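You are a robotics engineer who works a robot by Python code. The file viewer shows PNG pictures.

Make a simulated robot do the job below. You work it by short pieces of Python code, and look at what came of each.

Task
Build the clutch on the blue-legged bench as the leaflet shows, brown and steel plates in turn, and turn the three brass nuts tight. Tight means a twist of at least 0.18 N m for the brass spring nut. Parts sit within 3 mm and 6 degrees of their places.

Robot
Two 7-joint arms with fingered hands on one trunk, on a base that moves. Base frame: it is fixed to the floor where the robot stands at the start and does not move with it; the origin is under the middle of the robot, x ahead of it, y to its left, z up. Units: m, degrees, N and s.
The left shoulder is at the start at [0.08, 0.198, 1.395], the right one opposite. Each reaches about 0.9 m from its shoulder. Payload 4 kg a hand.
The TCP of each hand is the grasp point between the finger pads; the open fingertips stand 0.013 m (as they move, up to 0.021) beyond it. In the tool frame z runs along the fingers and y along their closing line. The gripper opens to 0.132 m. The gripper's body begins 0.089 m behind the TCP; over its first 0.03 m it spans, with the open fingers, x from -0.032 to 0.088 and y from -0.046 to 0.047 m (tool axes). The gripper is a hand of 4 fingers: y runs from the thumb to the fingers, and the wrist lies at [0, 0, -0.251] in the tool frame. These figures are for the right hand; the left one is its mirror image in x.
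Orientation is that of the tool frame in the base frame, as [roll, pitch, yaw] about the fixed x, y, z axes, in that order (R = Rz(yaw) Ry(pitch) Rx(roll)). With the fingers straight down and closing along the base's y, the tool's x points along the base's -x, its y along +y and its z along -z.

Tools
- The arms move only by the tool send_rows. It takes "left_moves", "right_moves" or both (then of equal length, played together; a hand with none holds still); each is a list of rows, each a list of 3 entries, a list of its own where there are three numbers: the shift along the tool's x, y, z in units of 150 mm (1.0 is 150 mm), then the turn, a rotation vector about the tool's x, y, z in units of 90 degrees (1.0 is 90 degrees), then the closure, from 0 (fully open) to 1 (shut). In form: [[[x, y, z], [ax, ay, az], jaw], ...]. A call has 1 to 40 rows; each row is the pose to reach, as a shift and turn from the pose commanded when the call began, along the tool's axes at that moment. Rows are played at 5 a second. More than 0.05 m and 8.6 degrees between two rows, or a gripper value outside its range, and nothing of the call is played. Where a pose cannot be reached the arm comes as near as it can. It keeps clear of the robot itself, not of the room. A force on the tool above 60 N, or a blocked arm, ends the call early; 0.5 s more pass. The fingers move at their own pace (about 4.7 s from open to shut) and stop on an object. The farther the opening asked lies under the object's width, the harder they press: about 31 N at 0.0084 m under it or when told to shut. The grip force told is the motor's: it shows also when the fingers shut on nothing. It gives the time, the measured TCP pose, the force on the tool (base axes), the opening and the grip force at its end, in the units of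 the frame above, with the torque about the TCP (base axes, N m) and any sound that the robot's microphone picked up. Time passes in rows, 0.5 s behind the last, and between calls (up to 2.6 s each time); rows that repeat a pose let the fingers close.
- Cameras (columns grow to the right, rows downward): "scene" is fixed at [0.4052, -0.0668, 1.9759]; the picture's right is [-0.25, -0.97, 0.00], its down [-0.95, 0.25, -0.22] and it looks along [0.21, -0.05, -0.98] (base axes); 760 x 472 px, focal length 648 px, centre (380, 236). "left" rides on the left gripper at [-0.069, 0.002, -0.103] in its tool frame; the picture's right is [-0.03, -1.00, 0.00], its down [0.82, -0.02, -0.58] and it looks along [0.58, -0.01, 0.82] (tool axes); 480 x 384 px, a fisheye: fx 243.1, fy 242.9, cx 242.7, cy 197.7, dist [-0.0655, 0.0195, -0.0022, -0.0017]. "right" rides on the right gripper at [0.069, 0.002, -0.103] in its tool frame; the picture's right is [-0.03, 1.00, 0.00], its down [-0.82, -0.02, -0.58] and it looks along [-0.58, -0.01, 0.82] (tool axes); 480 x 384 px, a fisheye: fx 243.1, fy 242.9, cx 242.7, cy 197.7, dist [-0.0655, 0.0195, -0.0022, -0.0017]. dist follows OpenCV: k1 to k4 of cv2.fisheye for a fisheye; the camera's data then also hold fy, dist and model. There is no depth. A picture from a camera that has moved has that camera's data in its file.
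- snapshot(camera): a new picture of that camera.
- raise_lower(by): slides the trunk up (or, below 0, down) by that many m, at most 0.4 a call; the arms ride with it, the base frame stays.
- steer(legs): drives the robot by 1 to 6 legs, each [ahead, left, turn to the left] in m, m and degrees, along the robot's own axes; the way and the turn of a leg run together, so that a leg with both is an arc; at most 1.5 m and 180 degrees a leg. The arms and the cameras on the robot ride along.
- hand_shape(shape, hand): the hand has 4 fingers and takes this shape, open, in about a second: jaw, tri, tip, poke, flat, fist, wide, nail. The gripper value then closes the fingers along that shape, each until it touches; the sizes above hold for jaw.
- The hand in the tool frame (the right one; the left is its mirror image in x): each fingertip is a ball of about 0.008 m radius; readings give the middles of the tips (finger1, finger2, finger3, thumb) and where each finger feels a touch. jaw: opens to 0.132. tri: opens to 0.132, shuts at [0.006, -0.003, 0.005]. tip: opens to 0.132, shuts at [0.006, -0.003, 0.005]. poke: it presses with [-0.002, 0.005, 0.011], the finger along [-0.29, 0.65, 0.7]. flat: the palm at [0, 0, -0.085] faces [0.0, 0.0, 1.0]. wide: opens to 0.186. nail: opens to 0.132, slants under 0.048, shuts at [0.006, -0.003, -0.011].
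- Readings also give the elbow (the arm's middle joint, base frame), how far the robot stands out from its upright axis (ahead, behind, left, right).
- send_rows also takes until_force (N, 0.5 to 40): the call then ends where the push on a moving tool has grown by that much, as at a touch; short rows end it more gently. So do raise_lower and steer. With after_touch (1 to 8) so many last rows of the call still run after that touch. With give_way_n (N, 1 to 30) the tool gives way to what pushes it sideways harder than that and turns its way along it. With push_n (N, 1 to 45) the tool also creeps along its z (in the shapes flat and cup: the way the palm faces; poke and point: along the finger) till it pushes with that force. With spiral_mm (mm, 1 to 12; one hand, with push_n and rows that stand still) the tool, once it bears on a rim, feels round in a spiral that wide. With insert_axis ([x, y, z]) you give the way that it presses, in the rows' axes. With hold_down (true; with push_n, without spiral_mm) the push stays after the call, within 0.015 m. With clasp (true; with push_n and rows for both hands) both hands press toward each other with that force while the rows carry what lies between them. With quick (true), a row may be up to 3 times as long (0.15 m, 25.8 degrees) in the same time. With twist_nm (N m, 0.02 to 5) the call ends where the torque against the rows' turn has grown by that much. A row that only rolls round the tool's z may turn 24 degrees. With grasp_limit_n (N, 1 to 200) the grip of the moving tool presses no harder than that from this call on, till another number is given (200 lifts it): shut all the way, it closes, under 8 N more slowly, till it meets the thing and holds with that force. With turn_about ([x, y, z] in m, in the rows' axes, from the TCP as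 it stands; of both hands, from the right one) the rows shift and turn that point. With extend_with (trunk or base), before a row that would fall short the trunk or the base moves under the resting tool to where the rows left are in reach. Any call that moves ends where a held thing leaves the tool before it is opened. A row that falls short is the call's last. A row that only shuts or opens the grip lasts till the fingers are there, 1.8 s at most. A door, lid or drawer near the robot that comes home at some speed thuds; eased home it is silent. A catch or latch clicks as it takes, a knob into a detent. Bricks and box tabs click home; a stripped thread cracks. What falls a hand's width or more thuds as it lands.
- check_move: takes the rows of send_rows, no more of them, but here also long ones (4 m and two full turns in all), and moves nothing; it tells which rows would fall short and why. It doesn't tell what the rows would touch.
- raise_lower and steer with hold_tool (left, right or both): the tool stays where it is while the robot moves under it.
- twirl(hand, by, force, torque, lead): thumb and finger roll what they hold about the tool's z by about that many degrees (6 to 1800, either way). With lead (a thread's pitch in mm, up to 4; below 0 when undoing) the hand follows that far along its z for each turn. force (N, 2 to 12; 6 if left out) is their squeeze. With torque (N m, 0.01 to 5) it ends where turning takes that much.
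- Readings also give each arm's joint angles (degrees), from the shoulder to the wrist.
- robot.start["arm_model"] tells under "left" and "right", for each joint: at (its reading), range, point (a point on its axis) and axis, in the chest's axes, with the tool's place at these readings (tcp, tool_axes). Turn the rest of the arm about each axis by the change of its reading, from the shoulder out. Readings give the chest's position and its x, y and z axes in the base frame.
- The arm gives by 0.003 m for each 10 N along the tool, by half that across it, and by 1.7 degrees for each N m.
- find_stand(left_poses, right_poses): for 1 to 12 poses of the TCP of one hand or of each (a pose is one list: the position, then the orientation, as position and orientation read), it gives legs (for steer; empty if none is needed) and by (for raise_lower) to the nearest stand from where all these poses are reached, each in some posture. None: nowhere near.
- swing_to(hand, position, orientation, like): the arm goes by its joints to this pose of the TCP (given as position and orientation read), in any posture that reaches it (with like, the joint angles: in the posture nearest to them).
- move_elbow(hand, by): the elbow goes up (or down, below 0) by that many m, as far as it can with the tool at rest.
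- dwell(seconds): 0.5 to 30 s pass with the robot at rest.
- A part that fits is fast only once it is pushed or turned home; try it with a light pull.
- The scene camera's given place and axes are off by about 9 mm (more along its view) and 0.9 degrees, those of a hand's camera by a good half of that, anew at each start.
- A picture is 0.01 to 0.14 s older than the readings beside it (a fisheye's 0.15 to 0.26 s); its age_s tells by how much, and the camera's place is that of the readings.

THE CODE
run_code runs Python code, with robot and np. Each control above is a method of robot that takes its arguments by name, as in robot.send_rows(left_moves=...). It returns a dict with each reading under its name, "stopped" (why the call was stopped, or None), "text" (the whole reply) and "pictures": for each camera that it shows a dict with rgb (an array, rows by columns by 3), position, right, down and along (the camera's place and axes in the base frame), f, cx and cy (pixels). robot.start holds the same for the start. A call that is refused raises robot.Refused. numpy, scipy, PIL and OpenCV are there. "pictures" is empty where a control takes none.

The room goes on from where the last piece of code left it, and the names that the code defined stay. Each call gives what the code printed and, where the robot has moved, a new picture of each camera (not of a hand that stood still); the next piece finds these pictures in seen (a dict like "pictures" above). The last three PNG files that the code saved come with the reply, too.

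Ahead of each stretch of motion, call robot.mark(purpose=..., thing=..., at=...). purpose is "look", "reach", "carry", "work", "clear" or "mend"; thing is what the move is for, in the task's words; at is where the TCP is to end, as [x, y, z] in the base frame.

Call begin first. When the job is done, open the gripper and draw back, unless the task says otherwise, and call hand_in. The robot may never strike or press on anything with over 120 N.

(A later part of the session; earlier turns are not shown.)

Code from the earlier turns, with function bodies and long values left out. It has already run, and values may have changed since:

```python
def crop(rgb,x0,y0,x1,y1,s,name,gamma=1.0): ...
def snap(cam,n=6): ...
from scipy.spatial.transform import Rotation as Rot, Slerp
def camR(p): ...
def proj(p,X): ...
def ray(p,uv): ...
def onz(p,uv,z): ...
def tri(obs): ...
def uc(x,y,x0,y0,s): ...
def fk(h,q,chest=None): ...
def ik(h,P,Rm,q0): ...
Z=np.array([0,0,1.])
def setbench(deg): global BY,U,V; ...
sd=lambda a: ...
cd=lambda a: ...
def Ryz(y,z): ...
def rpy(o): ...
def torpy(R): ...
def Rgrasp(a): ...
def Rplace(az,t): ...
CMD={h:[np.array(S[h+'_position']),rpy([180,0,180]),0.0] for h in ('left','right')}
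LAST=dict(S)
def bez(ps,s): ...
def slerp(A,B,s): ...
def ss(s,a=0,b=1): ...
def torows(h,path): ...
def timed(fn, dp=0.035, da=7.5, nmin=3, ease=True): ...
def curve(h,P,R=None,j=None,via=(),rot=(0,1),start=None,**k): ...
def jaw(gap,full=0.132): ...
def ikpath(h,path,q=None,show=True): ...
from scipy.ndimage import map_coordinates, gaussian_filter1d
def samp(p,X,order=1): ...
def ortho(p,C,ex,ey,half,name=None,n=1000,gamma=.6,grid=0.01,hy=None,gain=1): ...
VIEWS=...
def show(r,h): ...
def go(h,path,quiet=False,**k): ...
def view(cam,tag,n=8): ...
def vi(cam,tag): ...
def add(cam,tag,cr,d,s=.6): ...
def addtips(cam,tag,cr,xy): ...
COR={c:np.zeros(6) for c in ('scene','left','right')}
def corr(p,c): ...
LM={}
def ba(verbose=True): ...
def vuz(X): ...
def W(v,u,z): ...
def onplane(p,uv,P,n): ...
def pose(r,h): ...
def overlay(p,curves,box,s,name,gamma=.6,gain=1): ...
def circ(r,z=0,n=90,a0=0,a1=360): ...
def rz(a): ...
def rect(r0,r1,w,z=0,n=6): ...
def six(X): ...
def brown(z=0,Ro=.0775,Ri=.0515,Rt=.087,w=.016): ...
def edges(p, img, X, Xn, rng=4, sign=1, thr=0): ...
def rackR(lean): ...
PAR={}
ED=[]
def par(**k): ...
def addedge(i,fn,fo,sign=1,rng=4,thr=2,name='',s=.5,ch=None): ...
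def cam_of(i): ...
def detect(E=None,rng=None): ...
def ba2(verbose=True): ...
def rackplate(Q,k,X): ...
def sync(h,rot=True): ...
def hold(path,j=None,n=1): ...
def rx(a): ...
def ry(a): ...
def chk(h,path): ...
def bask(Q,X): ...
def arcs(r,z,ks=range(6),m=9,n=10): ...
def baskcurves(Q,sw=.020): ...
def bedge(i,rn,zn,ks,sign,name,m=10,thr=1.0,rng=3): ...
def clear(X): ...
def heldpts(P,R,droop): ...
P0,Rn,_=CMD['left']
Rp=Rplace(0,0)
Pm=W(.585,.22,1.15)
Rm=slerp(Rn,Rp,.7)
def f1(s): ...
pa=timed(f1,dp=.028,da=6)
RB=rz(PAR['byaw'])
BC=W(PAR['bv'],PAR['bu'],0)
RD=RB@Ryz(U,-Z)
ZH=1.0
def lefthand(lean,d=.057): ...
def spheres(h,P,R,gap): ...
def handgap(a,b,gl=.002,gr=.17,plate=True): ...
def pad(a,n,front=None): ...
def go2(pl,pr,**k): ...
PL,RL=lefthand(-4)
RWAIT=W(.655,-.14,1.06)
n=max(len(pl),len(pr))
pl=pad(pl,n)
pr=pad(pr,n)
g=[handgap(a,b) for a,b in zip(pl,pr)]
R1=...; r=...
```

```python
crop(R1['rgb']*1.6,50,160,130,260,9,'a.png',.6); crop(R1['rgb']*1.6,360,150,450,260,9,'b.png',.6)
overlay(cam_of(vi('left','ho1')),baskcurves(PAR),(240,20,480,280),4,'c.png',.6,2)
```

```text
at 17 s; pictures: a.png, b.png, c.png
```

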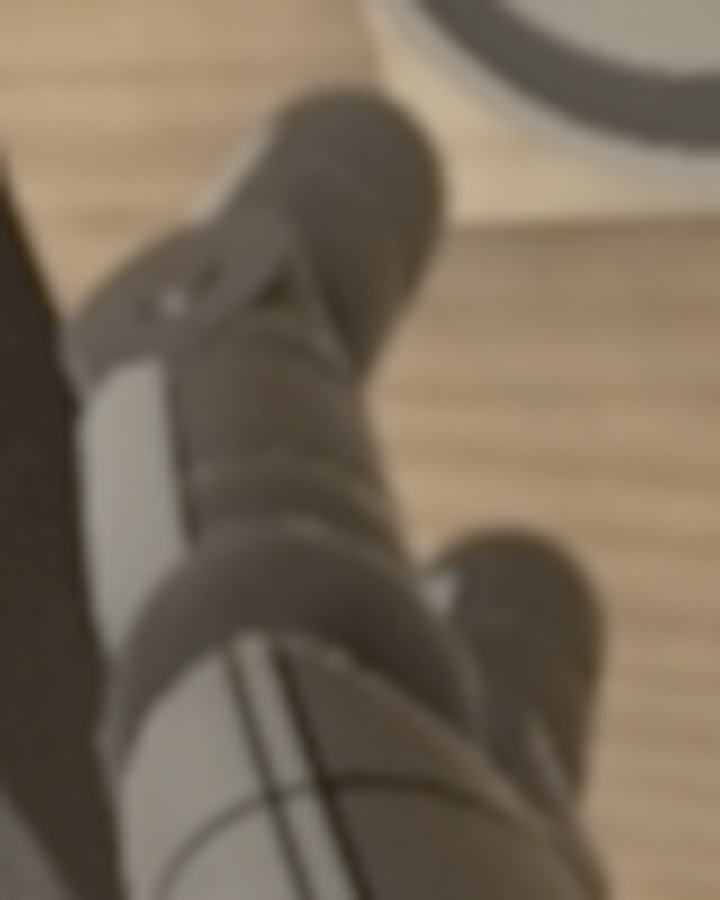

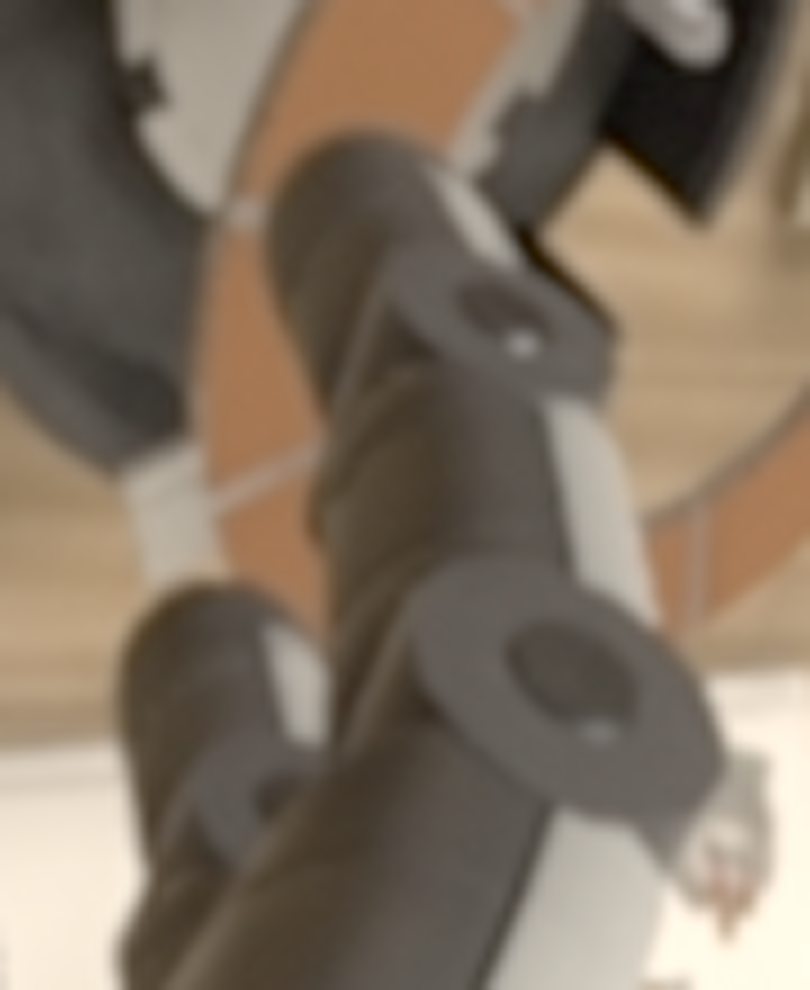

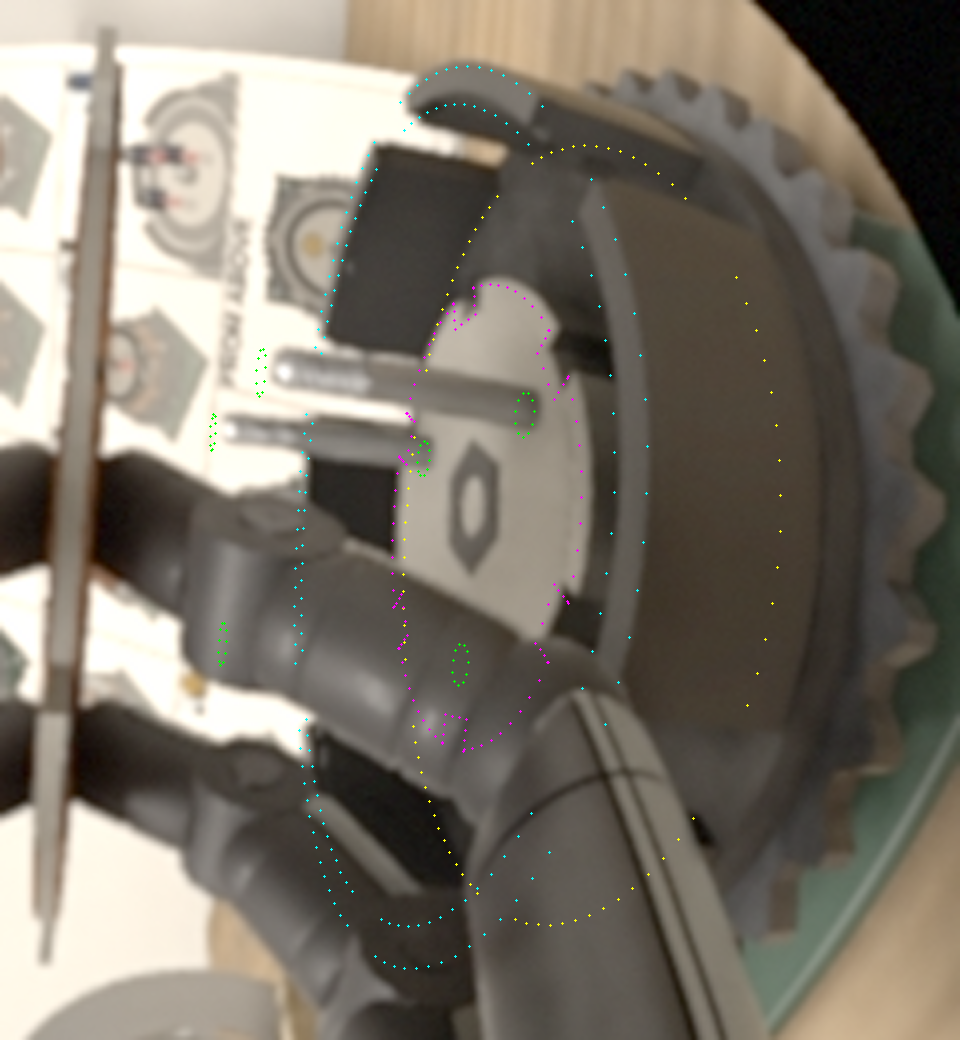

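```python
add('right','wait1',(0,0,3),dict(nutN=(767,237),nutM=(709,388),nutF=(766,499),spN=(610,247),spM=(669,315),spF=(631,517),trayNL=(838,171),trayFL=(826,539),trayNR=(224,258),boltNR=(1037,229),gNR=(1008,203),leafR=(902,713),hA=(373,345),hB=(318,421),hC=(409,445),pin=(346,420)))
add('scene','start',(565,195,10),dict(hA=(445,685),hB=(674,510),hC=(388,393),pin=(546,500)),.4)
addtips('right','wait1',(50,160,9),[None,None,(517,613),(348,185)]); addtips('right','wait1',(360,150,9),[(362,228),(207,672),None,None])
h1=vi('left','ho1'); rw=vi('right','wait1'); s1=vi('scene','ho1')
bedge(h1,'Rh','zh',(3,4,0),-1,'hub'); bedge(h1,'Rwo','zw',(4,5),1,'wallout'); bedge(h1,'Rw','zw',(3,),1,'wallin'); bedge(h1,'Rwo','zw',(3,),-1,'wallout3',thr=.5); bedge(rw,'Rh','zh',(3,4),-1,'hub')
def plateT(Q,n,X): return W(Q[n+'v'],Q[n+'u'],Q[n+'z'])+X@(rz(BY+Q[n+'yaw'])@ry(Q[n+'p'])@rx(Q[n+'r'])).T
def newplate(n,C,s=.005): c=vuz(C); par(**{n+'v':(c[0],s),n+'u':(c[1],s),n+'z':(c[2],s),n+'yaw':(.18,.5),n+'p':(0,2),n+'r':(0,2)})
newplate('h',BC+Z*ZH)
RED=(1,0,-1)
for i,rn,a0,a1,sg in ((s1,'Ro',-150,150,-1),(s1,'Ri',-150,150,1),(rw,'Ro',-170,-70,-1),(rw,'Ri',-155,-100,1),(rw,'Ro',10,130,-1),(rw,'Ri',15,130,1)):
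    addedge(i,lambda Q,rn=rn,a0=a0,a1=a1:plateT(Q,'h',circ(Q[rn],Q['tb']/2,40,a0,a1)),lambda Q,rn=rn,a0=a0,a1=a1:plateT(Q,'h',circ(Q[rn]+.001,Q['tb']/2,40,a0,a1)),sg,name='h'+rn,ch=(1,-1,0),thr=1)
E0=list(ED); ED[:]=[e for e in E0 if e['i']!=rw]; detect(rng=2.5); ba2(False); ED[:]=E0; detect(rng=3); ba2(False); detect(rng=1.5); ba2()
for k,X in LM.items(): print(k,vuz(X))
cs=[plateT(PAR,'h',brown(.0015,PAR['Ro'],PAR['Ri'],.086,.017))]+baskcurves(PAR)
overlay(cam_of(rw),cs,(320,60,480,240),6,'a.png'); overlay(cam_of(s1),cs[:1],(330,155,470,295),7,'b.png')
```

```text
scene start d [-0. -0. -0. -0.  0. -0.]
  lm rms 0.21 []
  edge b1Ro 28 med -0.0 mad 0.09
  edge b1Ri 30 med 0.02 mad 0.1
  edge b2Ro 28 med -0.07 mad 0.09
  edge b2Ri 27 med 0.11 mad 0.17
  edge b3Ro 28 med -0.04 mad 0.11
  edge b3Ri 28 med 0.06 mad 0.1
  edge hub 60 med 0.13 mad 0.16
  edge wallout 19 med -0.1 mad 0.17
  edge wallin 39 med -0.32 mad 0.32
  edge floor 18 med 0.27 mad 0.27
right start d [-0.  -0.  -0.1  0.  -0.   0.4]
  lm rms 0.25 []
left start d [-0.2 -0.1 -0.   0.2 -0.1 -0.3]
  lm rms 0.72 []
left way1 d [-0.2 -0.   0.6 -0.6  1.   0.9]
  lm rms 0.41 []
  tips [[-1.3, 0.5], [-1.6, -2.0], [1.0, -1.1], [-4.2, 0.7]]
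  edge b1Ro 30 med 0.15 mad 0.18
  edge b1Ri 30 med -0.18 mad 0.18
  edge b2Ro 30 med 0.08 mad 0.09
  edge b2Ri 20 med -0.23 mad 0.34
  edge b3Ro 26 med 0.02 mad 0.13
  edge b3Ri 25 med -0.11 mad 0.2
  edge hub 58 med -0.15 mad 0.2
  edge wallout 29 med 0.05 mad 0.11
  edge wallin 11 med 1.15 mad 1.15
  edge floor 25 med -0.27 mad 0.36
left pre1 d [ 0.2  0.4 -1.1  0.2  0.1 -0.3]
  lm rms 0.29 []
  tips [[0.1, 1.3], [0.3, 0.4], [0.7, -0.3], [0.9, 0.7]]
  edge b2Ro 28 med -0.02 mad 0.1
  edge b2Ri 23 med 0.08 mad 0.2
  edge b3Ro 30 med 0.07 mad 0.14
  edge b3Ri 24 med -0.09 mad 0.19
right wait1 d [ 0.  -0.   0.   0.1 -0.1 -0.8]
  lm rms 0.26 []
  tips [[-0.7, -0.8], [-0.3, 1.5], [0.2, 2.2], [-0.3, -1.1]]
  edge hub 20 med 0.0 mad 0.05
  edge hRo 40 med -0.1 mad 0.15
  edge hRi 40 med 0.11 mad 0.2
  edge hRo 25 med 0.07 mad 0.15
  edge hRi 40 med -0.01 mad 0.08
scene ho1 d [-0. -0.  0. -0. -0. -0.]
  edge hRo 40 med 0.06 mad 0.09
  edge hRi 40 med -0.0 mad 0.08
left ho1 d [ 0.1 -0.1  0.2  0.1 -1.2 -0.5]
  edge hub 28 med -0.04 mad 0.23
  edge wallout 18 med -0.1 mad 0.44
  edge wallin 10 med -0.13 mad 0.13
  edge wallout3 10 med 0.23 mad 0.23
scene [-3.8082 -2.0344 -6.7823] [ 0.8262 -0.722  -0.1033]
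left [-7.3203  4.1819  1.6901] [-0.0792 -0.2688 -0.3876]
right [ 0.0148 -4.3646 -7.8153] [ 0.0961 -0.1152 -0.3497]
{'rv': 0.6703, 'ru': 0.4757, 'rz': 0.9406, 'pitch': 0.0455, 'ryaw': 0.1639, 'Ro': 0.0779, 'Ri': 0.0505, 'tb': 0.0022, 'l0': 0.4431, 'l1': 0.2804, 'l2': 0.1274, 'bv': 0.6701, 'bu': 0.0636, 'byaw': 0.1822, 'zw': 0.9374, 'zh': 0.9217, 'zf': 0.9057, 'Rw': 0.0799, 'Rwo': 0.0866, 'Rh': 0.0465, 'zs': 0.972, 'Rs': 0.03, 'hv': 0.6671, 'hu': 0.0658, 'hz': 0.9996, 'hyaw': 0.1744, 'hp': 2.4062, 'hr': -0.1808}
trayNL [ 0.5804 -0.0968  0.8606]
trayFL [ 0.7584 -0.0963  0.8628]
trayNR [ 0.5812 -0.3957  0.8607]
nutN [ 0.6101 -0.1266  0.8751]
nutM [ 0.6756 -0.1508  0.8755]
nutF [ 0.7298 -0.1265  0.8756]
spN [ 0.6102 -0.1864  0.8899]
spM [ 0.6392 -0.1651  0.8897]
spF [ 0.7299 -0.1864  0.8894]
boltNR [ 0.5982 -0.0085  0.8646]
boltNL [0.5985 0.1354 0.862 ]
boltFL [0.7439 0.1363 0.8639]
gNR [ 0.5873 -0.0203  0.857 ]
gNL [0.5866 0.1474 0.8563]
gFL [0.7532 0.1479 0.8587]
stF [0.7003 0.0629 0.9682]
stL [0.6552 0.0895 0.9644]
stR [0.6555 0.0376 0.968 ]
tNR [ 0.5039 -0.5384  0.8416]
tNL [0.5015 0.6677 0.839 ]
b1t [0.6271 0.4765 1.0148]
b2t [0.6272 0.4309 1.0155]
b3t [0.627  0.3849 1.0164]
b1f [0.7079 0.4748 1.0159]
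b2f [0.7101 0.4303 1.0172]
rNR [0.6    0.2689 0.8691]
rFR [0.7384 0.268  0.8669]
leafR [ 0.8868 -0.0398  0.8568]
b3f [0.7122 0.3847 1.0154]
leafL [0.8863 0.3811 0.8557]
rNL [0.6002 0.4992 0.8607]
hA [ 0.6423 -0.3016  0.877 ]
hB [ 0.6757 -0.3414  0.8776]
hC [ 0.6936 -0.2923  0.8776]
pin [ 0.6716 -0.3135  0.8947]
at 17 s; pictures: a.png, b.png
```

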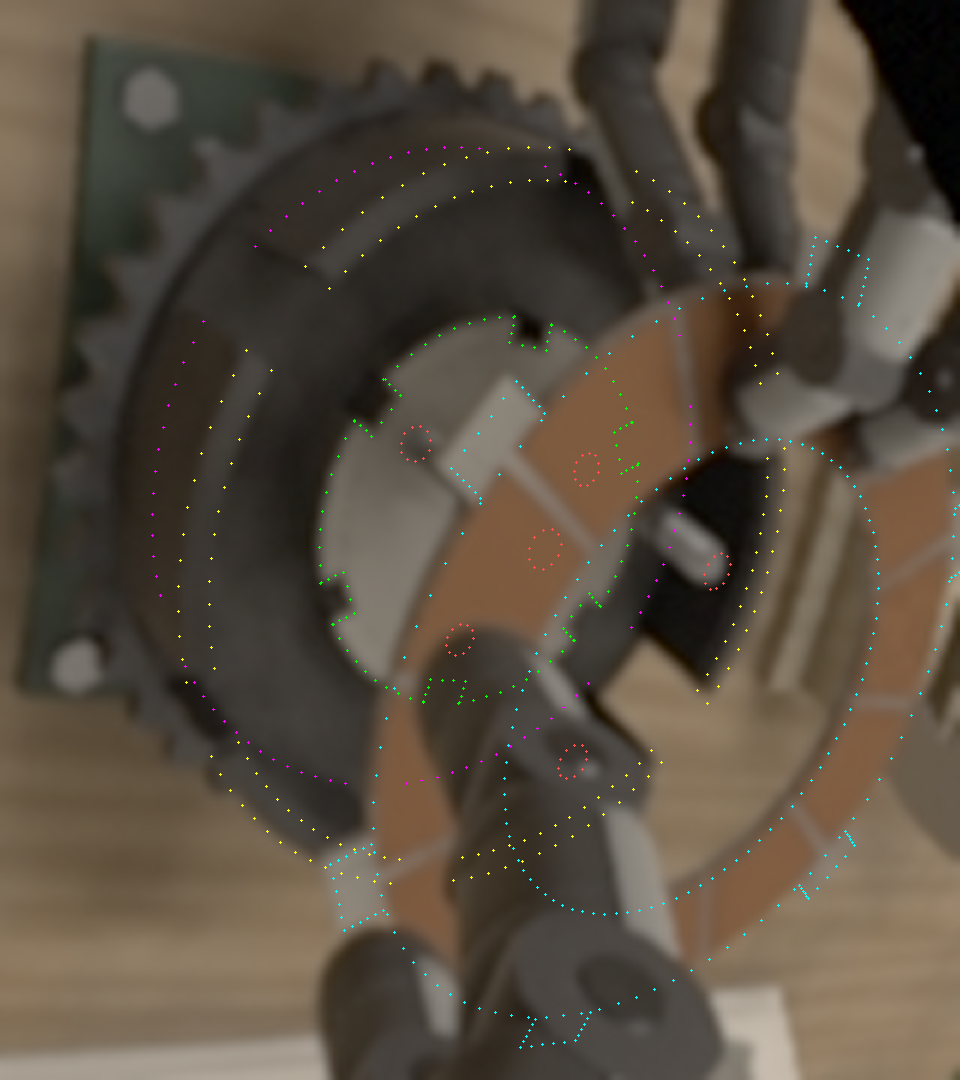

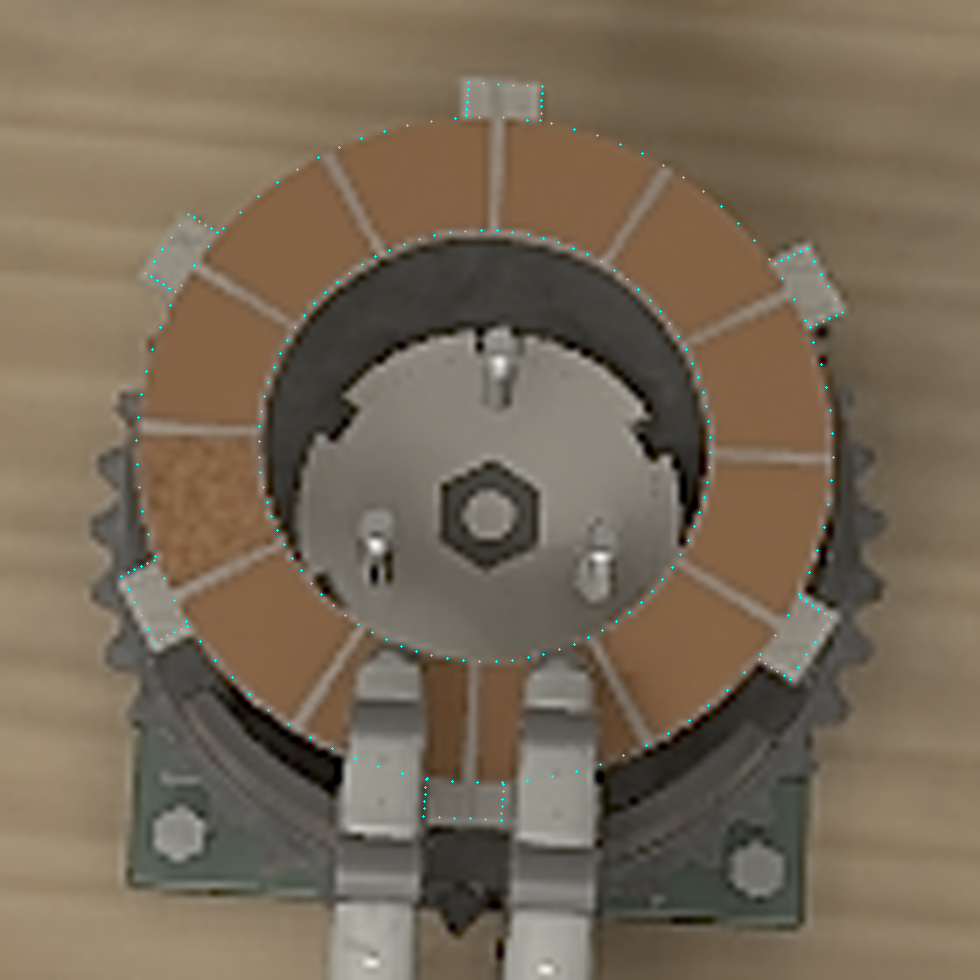

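```python
def platepose(Q,n): return W(Q[n+'v'],Q[n+'u'],Q[n+'z']),rz(BY+Q[n+'yaw'])@ry(Q[n+'p'])@rx(Q[n+'r'])
FL=ry(180)
Cp,Rpl=platepose(PAR,'h'); sync('right')
robot.mark(purpose='reach',thing='first brown plate',at=Cp.tolist())
pr=curve('right',Cp+Rpl[:,2]*.018,Rpl@FL,jaw(.166,.186),via=[W(.668,.0,1.075),Cp+Z*.06],dp=.028)
print([handgap(CMD['left'],b) for b in pr])
r=go('right',pr)
R2=view('right','hov1'); i=vi('right','hov1')
overlay(cam_of(i),cs,(0,0,480,384),3,'a.png')
```

```text
[48, 47, 53, 47, 46, 46, 48, 40, 21, 8, 3]
t 20.2 stopped: None | pos [ 0.6561 -0.1456  1.0181] err mm [ 0.8 -0.7  0.5] rot err [-0.18  0.16 -0.06]
  F [-0.3, 0.6, -0.9] T [0.01, -0.01, 0.03] gap 0.1662 grip 0.2 q [-5.0, 41.8, 25.5, 36.3, 131.0, 134.1, 63.5] chest z 1.3926
  tips [[0.018, 0.0914, -0.006], [-0.0175, 0.091, -0.0054], [-0.0171, -0.0908, -0.0061], [0.018, -0.0911, -0.0059]]
   {'left_touch': [[-0.0178, 0.0021, 0.0035], [0.0181, 0.0024, 0.0028], [0.0178, -0.0021, 0.0046], [-0.0184, -0.002, 0.0047]], "right joints allow a turn about the tool's z of": [110.0, -240.0]}
at 20 s; pictures: scene, right, a.png
```

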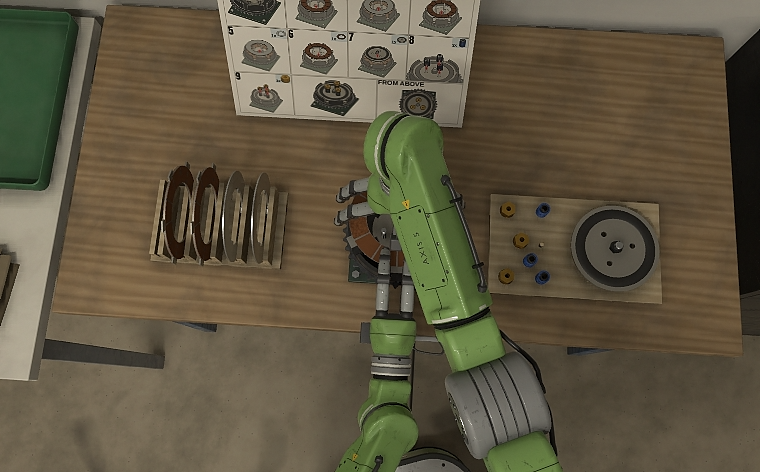

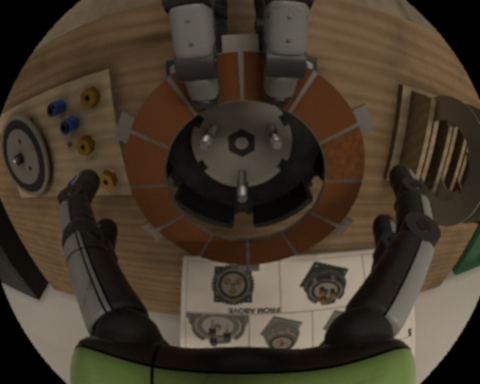

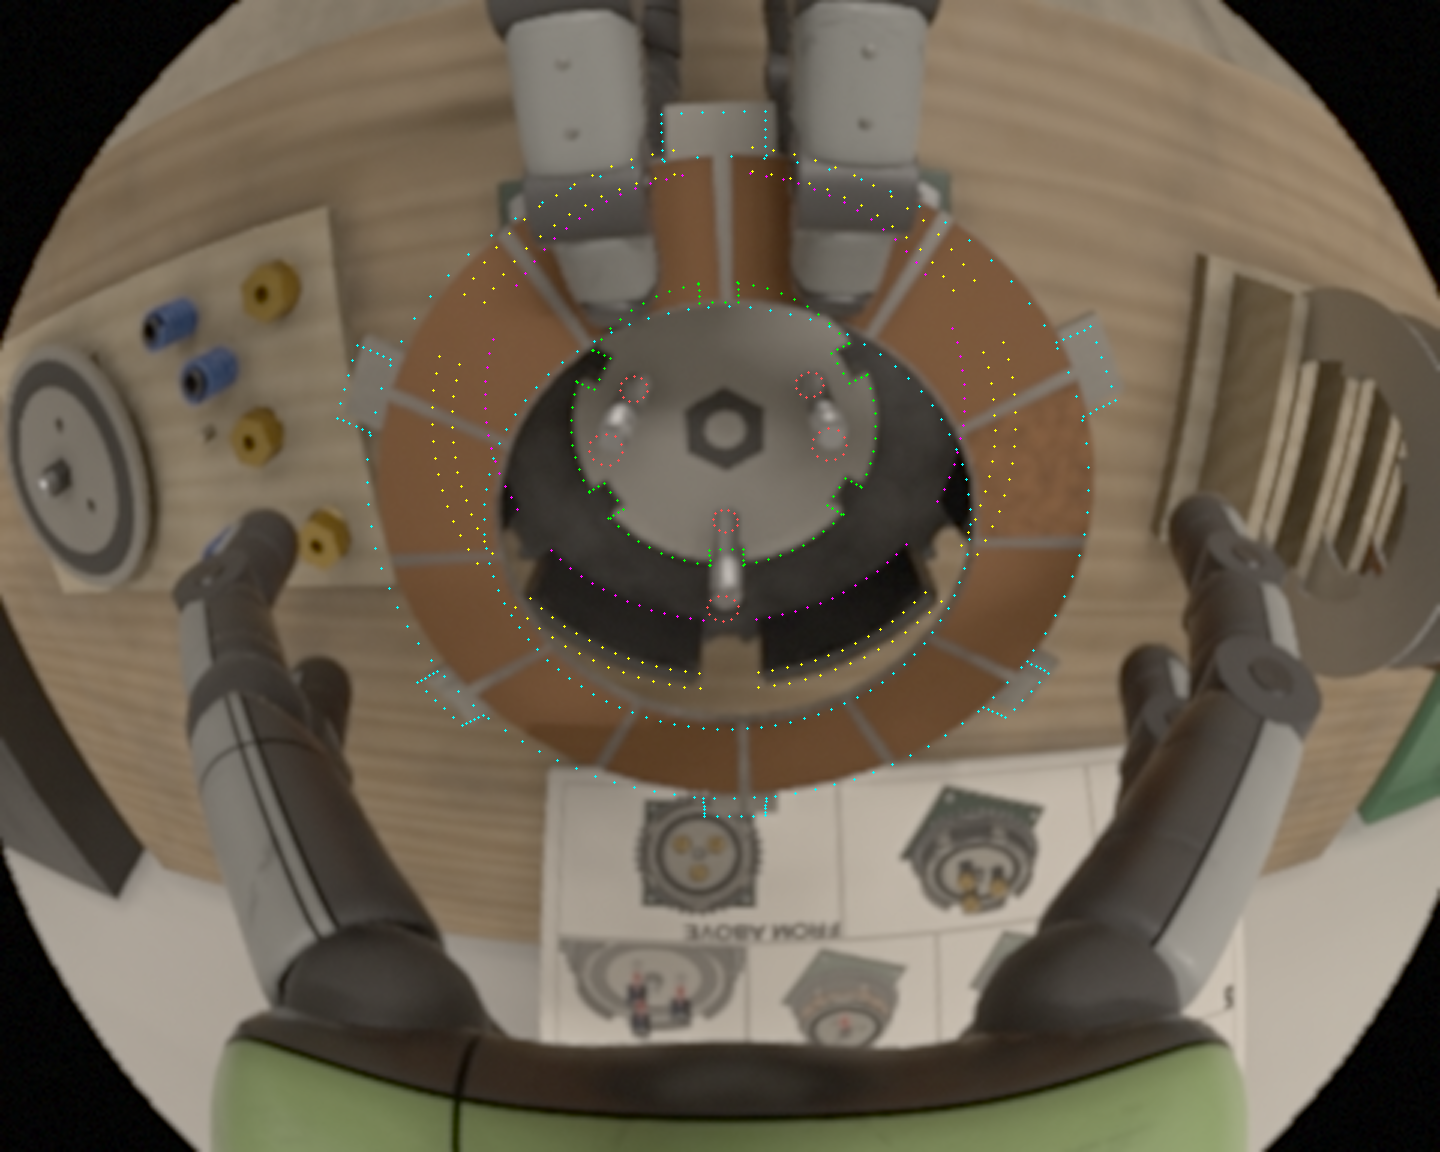

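```python
def edges(p,img,X,Xn,rng=4,sign=1,thr=0):
    # step (sign 1,-1,0) or valley (sign 'v') of img across the model line; Xn lies 1 mm to the side in the part's plane
    a=proj(p,X); d=np.diff(X,axis=0); L=np.linalg.norm(d,axis=1); da=np.diff(a,axis=0); good=(L<1.5*np.median(L))[:,None]*da
    t=np.vstack([good,[0,0]])+np.vstack([[0,0],good]); n=np.stack([t[:,1],-t[:,0]],1); n/=np.linalg.norm(n,axis=1)[:,None]+1e-12; n*=np.sign(((proj(p,Xn)-a)*n).sum(1))[:,None]
    s=np.arange(-rng-5,rng+5.01,.1); q=a[:,None]+n[:,None]*s[None,:,None]; pr_=map_coordinates(img,[q[...,1],q[...,0]],order=3,mode='nearest')
    if sign=='v': g=gaussian_filter1d(pr_,16,axis=1,order=2)*300
    else:
        g=gaussian_filter1d(pr_,7,axis=1,order=1)*10; g=np.abs(g) if sign==0 else g*sign
    g=g[:,50:-50]; k=g.argmax(1); m=g.max(1)
    ok=(k>0)&(k<g.shape[1]-1)&(m>thr)&(a[:,0]>3)&(a[:,1]>3)&(a[:,0]<img.shape[1]-4)&(a[:,1]<img.shape[0]-4)
    return a+n*s[50:-50][k][:,None],n,ok,m
def spokes(angs,r0,r1,z,y=0,n=6): return np.vstack([np.stack([np.linspace(r0,r1,n),np.full(n,y),np.full(n,z)],1)@rz(a).T for a in angs])
def mk(i,fn,fo,sign,name,ch=None,thr=1,s=.5,rng=3): return dict(i=i,fn=fn,fo=fo,sign=sign,rng=rng,thr=thr,name=name,s=s,ch=ch)
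def brownedges(i,n,arcsO=((-145,145),),arcsI=((-145,145),),angs=range(0,360,30)):
    E=[]
    for rn,sg,A in (('Ro',-1,arcsO),('Ri',1,arcsI)):
        for a0,a1 in A:
            N=int((a1-a0)/6)+2
            E.append(mk(i,lambda Q,rn=rn,a0=a0,a1=a1,N=N:plateT(Q,n,circ(Q[rn],.0018,N,a0,a1)),lambda Q,rn=rn,a0=a0,a1=a1,N=N:plateT(Q,n,circ(Q[rn]+.001,.0018,N,a0,a1)),sg,n+rn,(1,-1,0)))
    E.append(mk(i,lambda Q:plateT(Q,n,spokes(angs,.056,.073,.0018)),lambda Q:plateT(Q,n,spokes(angs,.056,.073,.0018,.001)),'v',n+'spokes',(1,-1,0)))
    return E
par(gw=(.011,.002),sw=(.020,.002))
def grooveedges(i,ks,sl=()):
    E=[]
    for sg in (1,-1):
        if ks: E.append(mk(i,lambda Q,sg=sg:bask(Q,spokes([60*k for k in ks],.0425,.0445,Q['zh'],sg*Q['gw']/2,3)),lambda Q,sg=sg:bask(Q,spokes([60*k for k in ks],.0425,.0445,Q['zh'],sg*(Q['gw']/2+.001),3)),1,'groove',s=.8))
        if sl: E.append(mk(i,lambda Q,sg=sg:bask(Q,np.vstack([np.array([[.083,sg*Q['sw']/2,z] for z in np.linspace(.915,.932,6)])@rz(60*k).T for k in sl])),lambda Q,sg=sg:bask(Q,np.vstack([np.array([[.083,sg*(Q['sw']/2+.001),z] for z in np.linspace(.915,.932,6)])@rz(60*k).T for k in sl])),-1,'slot'))
    return E
i=vi('right','hov1'); newplate('g',Cp); PAR['gp']=2.4
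ED+=brownedges(i,'g')+grooveedges(i,(1,5),(0,))+grooveedges(0,(1,2,3,4,5))
bedge(i,'Rh','zh',(0,1,4,5),-1,'hub'); bedge(i,'Rwo','zw',(0,5),1,'wallout'); bedge(i,'Rw','zf',(0,5),-1,'floor',thr=.3)
add('right','hov1',(0,0,3),dict(nutN=(261,294),nutM=(248,441),nutF=(316,546),spN=(152,331),spM=(192,383),trayNL=(326,208),hA=(59,424),hC=(91,506),leafR=(549,768),rNR=(1205,255)),.8)
detect(rng=3); ba2(False); detect(rng=1.5); ba2(False)
print({k:round(float(v),4) for k,v in PAR.items()}); print({c:(COR[c][:3]*1000,np.degrees(COR[c][3:])) for c in COR}); print([(v['tag'],(v['d']*1000).round(1)) for v in VIEWS if 'd' in v and v['cam']!='scene'])
Cg,Rgp=platepose(PAR,'g'); P,R=pose(LAST,'right'); print('plate in tool',R.T@(Cg-P),np.degrees(Rot.from_matrix(R.T@Rgp@FL).as_rotvec()))
overlay(cam_of(i),[plateT(PAR,'g',brown(.0018,PAR['Ro'],PAR['Ri'],.087,.018))]+baskcurves(PAR,PAR['sw']),(100,20,390,290),4.5,'a.png')
L6=view('left','hov1'); crop(L6['rgb'],160,0,400,300,4,'b.png',.6)
```

```text
{'rv': 0.6698, 'ru': 0.4756, 'rz': 0.9406, 'pitch': 0.0454, 'ryaw': 0.2007, 'Ro': 0.0778, 'Ri': 0.0505, 'tb': 0.0024, 'l0': 0.3609, 'l1': 0.2159, 'l2': 0.0389, 'bv': 0.67, 'bu': 0.0636, 'byaw': 0.1801, 'zw': 0.9373, 'zh': 0.9215, 'zf': 0.9053, 'Rw': 0.0799, 'Rwo': 0.0867, 'Rh': 0.0465, 'zs': 0.972, 'Rs': 0.03, 'hv': 0.667, 'hu': 0.0659, 'hz': 0.9995, 'hyaw': 0.1808, 'hp': 2.506, 'hr': -0.2214, 'gw': 0.0104, 'sw': 0.0207, 'gv': 0.6673, 'gu': 0.0673, 'gz': 0.9986, 'gyaw': 0.8639, 'gp': 2.3149, 'gr': -0.0738}
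{'scene': (array([-4.3752, -3.784 , -6.8733]), array([ 0.7232, -0.6929, -0.1488])), 'left': (array([-7.3338,  4.0394,  1.6093]), array([-0.1734, -0.2401, -0.4128])), 'right': (array([-0.1347, -3.616 , -7.995 ]), array([ 0.187 , -0.1345, -0.4181]))}
[('start', array([ 0. , -0.2, -0. ,  0.3,  0. ,  0.5])), ('start', array([-0.2, -0.1, -0. ,  0.1, -0.2, -0.3])), ('way1', array([-0.2, -0. ,  0.6, -0.5,  0.7,  0.8])), ('pre1', array([ 0.2,  0.3, -0.8,  0.1,  0. , -0.3])), ('wait1', array([ 0.2, -0.3,  0.2,  0.3,  0. , -0.6])), ('ho1', array([ 0.1, -0.1,  0.1,  0.1, -0.8, -0.5])), ('hov1', array([-0.3,  0.5, -0.2, -0.5, -0.2, -0.2]))]
plate in tool [0.0007 0.002  0.0195] [-0.2941 -0.1883 -0.7625]
at 20 s; pictures: a.png, b.png
```

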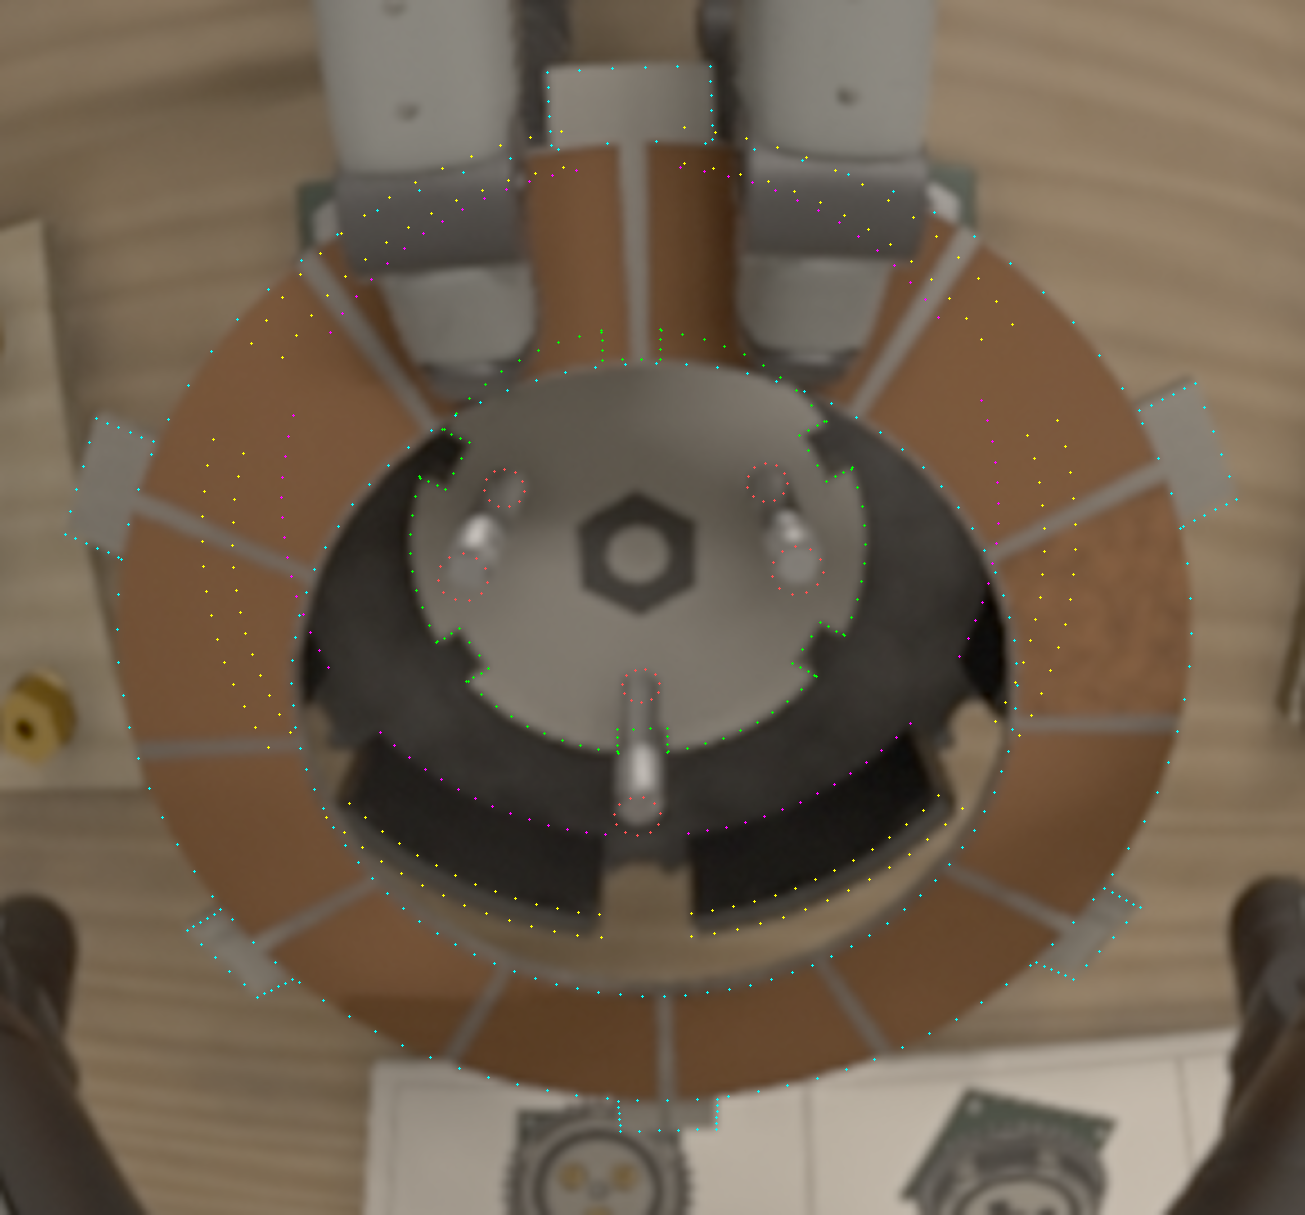

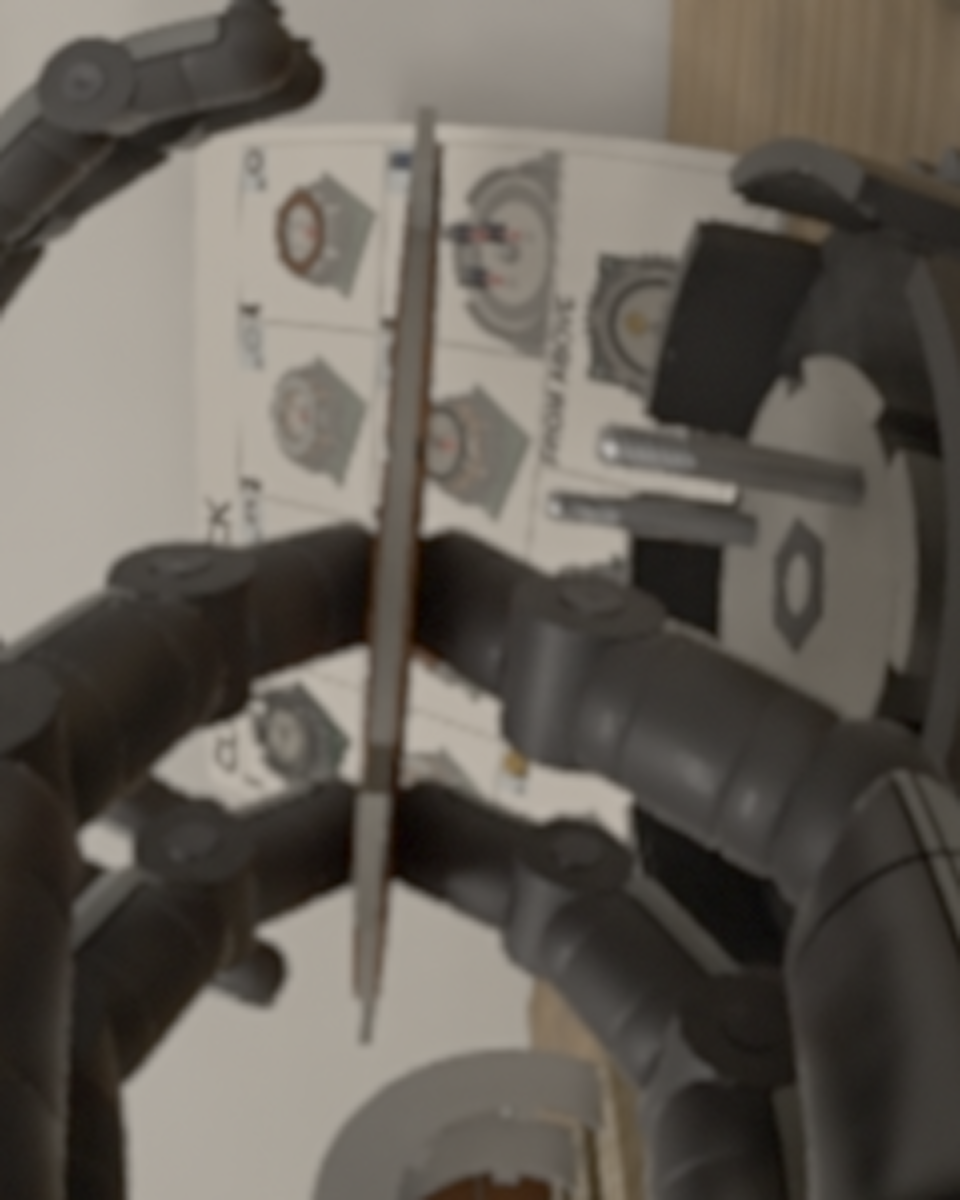

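```python
sync('right')
pr=curve('right',Cg+Rgp[:,2]*.0003,Rgp@FL,dp=.012); pr+=hold(pr,jaw(.135,.186),3)
r=go('right',pr,grasp_limit_n=12); show(r,'left')
R3=view('right','grip1'); L7=view('left','both1'); crop(R3['rgb'],0,0,480,384,3,'a.png',.6); crop(L7['rgb'],160,0,400,300,4,'b.png',.6)
```

```text
t 22.4 stopped: None | pos [ 0.6549 -0.142   0.9991] err mm [-0.3  1.4  0.2] rot err [ 0.13 -0.16  0.13]
  F [0.5, -1.2, 0.2] T [0.0, -0.02, 0.02] gap 0.1498 grip 11.5 q [-5.1, 40.7, 23.5, 37.9, 133.4, 130.7, 65.0] chest z 1.3926
  tips [[0.0178, 0.0802, 0.0006], [-0.0184, 0.0791, 0.001], [-0.0183, -0.081, 0.001], [0.0191, -0.0793, 0.0009]]
   {'left_mean force': [0.2, 0.85, -1.72], 'left_touch': [[-0.0171, 0.0017, 0.0035], [0.0179, 0.0027, 0.0028], [0.0173, -0.0026, 0.0038], [-0.0178, -0.0025, 0.0036]], 'right_mean force': [0.25, -0.81, 0.29], 'right_touch': [[0.0167, 0.0735, -0.0004], [-0.0187, 0.075, 0.0014], [-0.0171, -0.0745, 0.0014], [0.0178, -0.0746, 0.0013]], "right joints allow a turn about the tool's z of": [110.0, -240.0]}
t 22.4 stopped: None | pos [ 0.5969 -0.1252  0.9994] err mm [-0.4  1.9 -0.3] rot err [-0.06  0.13  0.12]
  F [0.3, 0.5, -1.8] T [0.04, 0.08, 0.04] gap 0.0024 grip 31.0 q [-41.7, 10.2, -8.1, 80.3, 56.8, 30.8, -71.8] chest z 1.3926
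  tips [[-0.0174, 0.006, 0.0059], [0.0175, 0.006, 0.0041], [0.0179, -0.0058, 0.0037], [-0.0181, -0.0071, 0.0043]]
   {'left_mean force': [0.2, 0.85, -1.72], 'left_touch': [[-0.0171, 0.0017, 0.0035], [0.0179, 0.0027, 0.0028], [0.0173, -0.0026, 0.0038], [-0.0178, -0.0025, 0.0036]], 'right_mean force': [0.25, -0.81, 0.29], 'right_touch': [[0.0167, 0.0735, -0.0004], [-0.0187, 0.075, 0.0014], [-0.0171, -0.0745, 0.0014], [0.0178, -0.0746, 0.0013]], "right joints allow a turn about the tool's z of": [110.0, -240.0]}
at 22 s; pictures: scene, right, a.png, b.png
```

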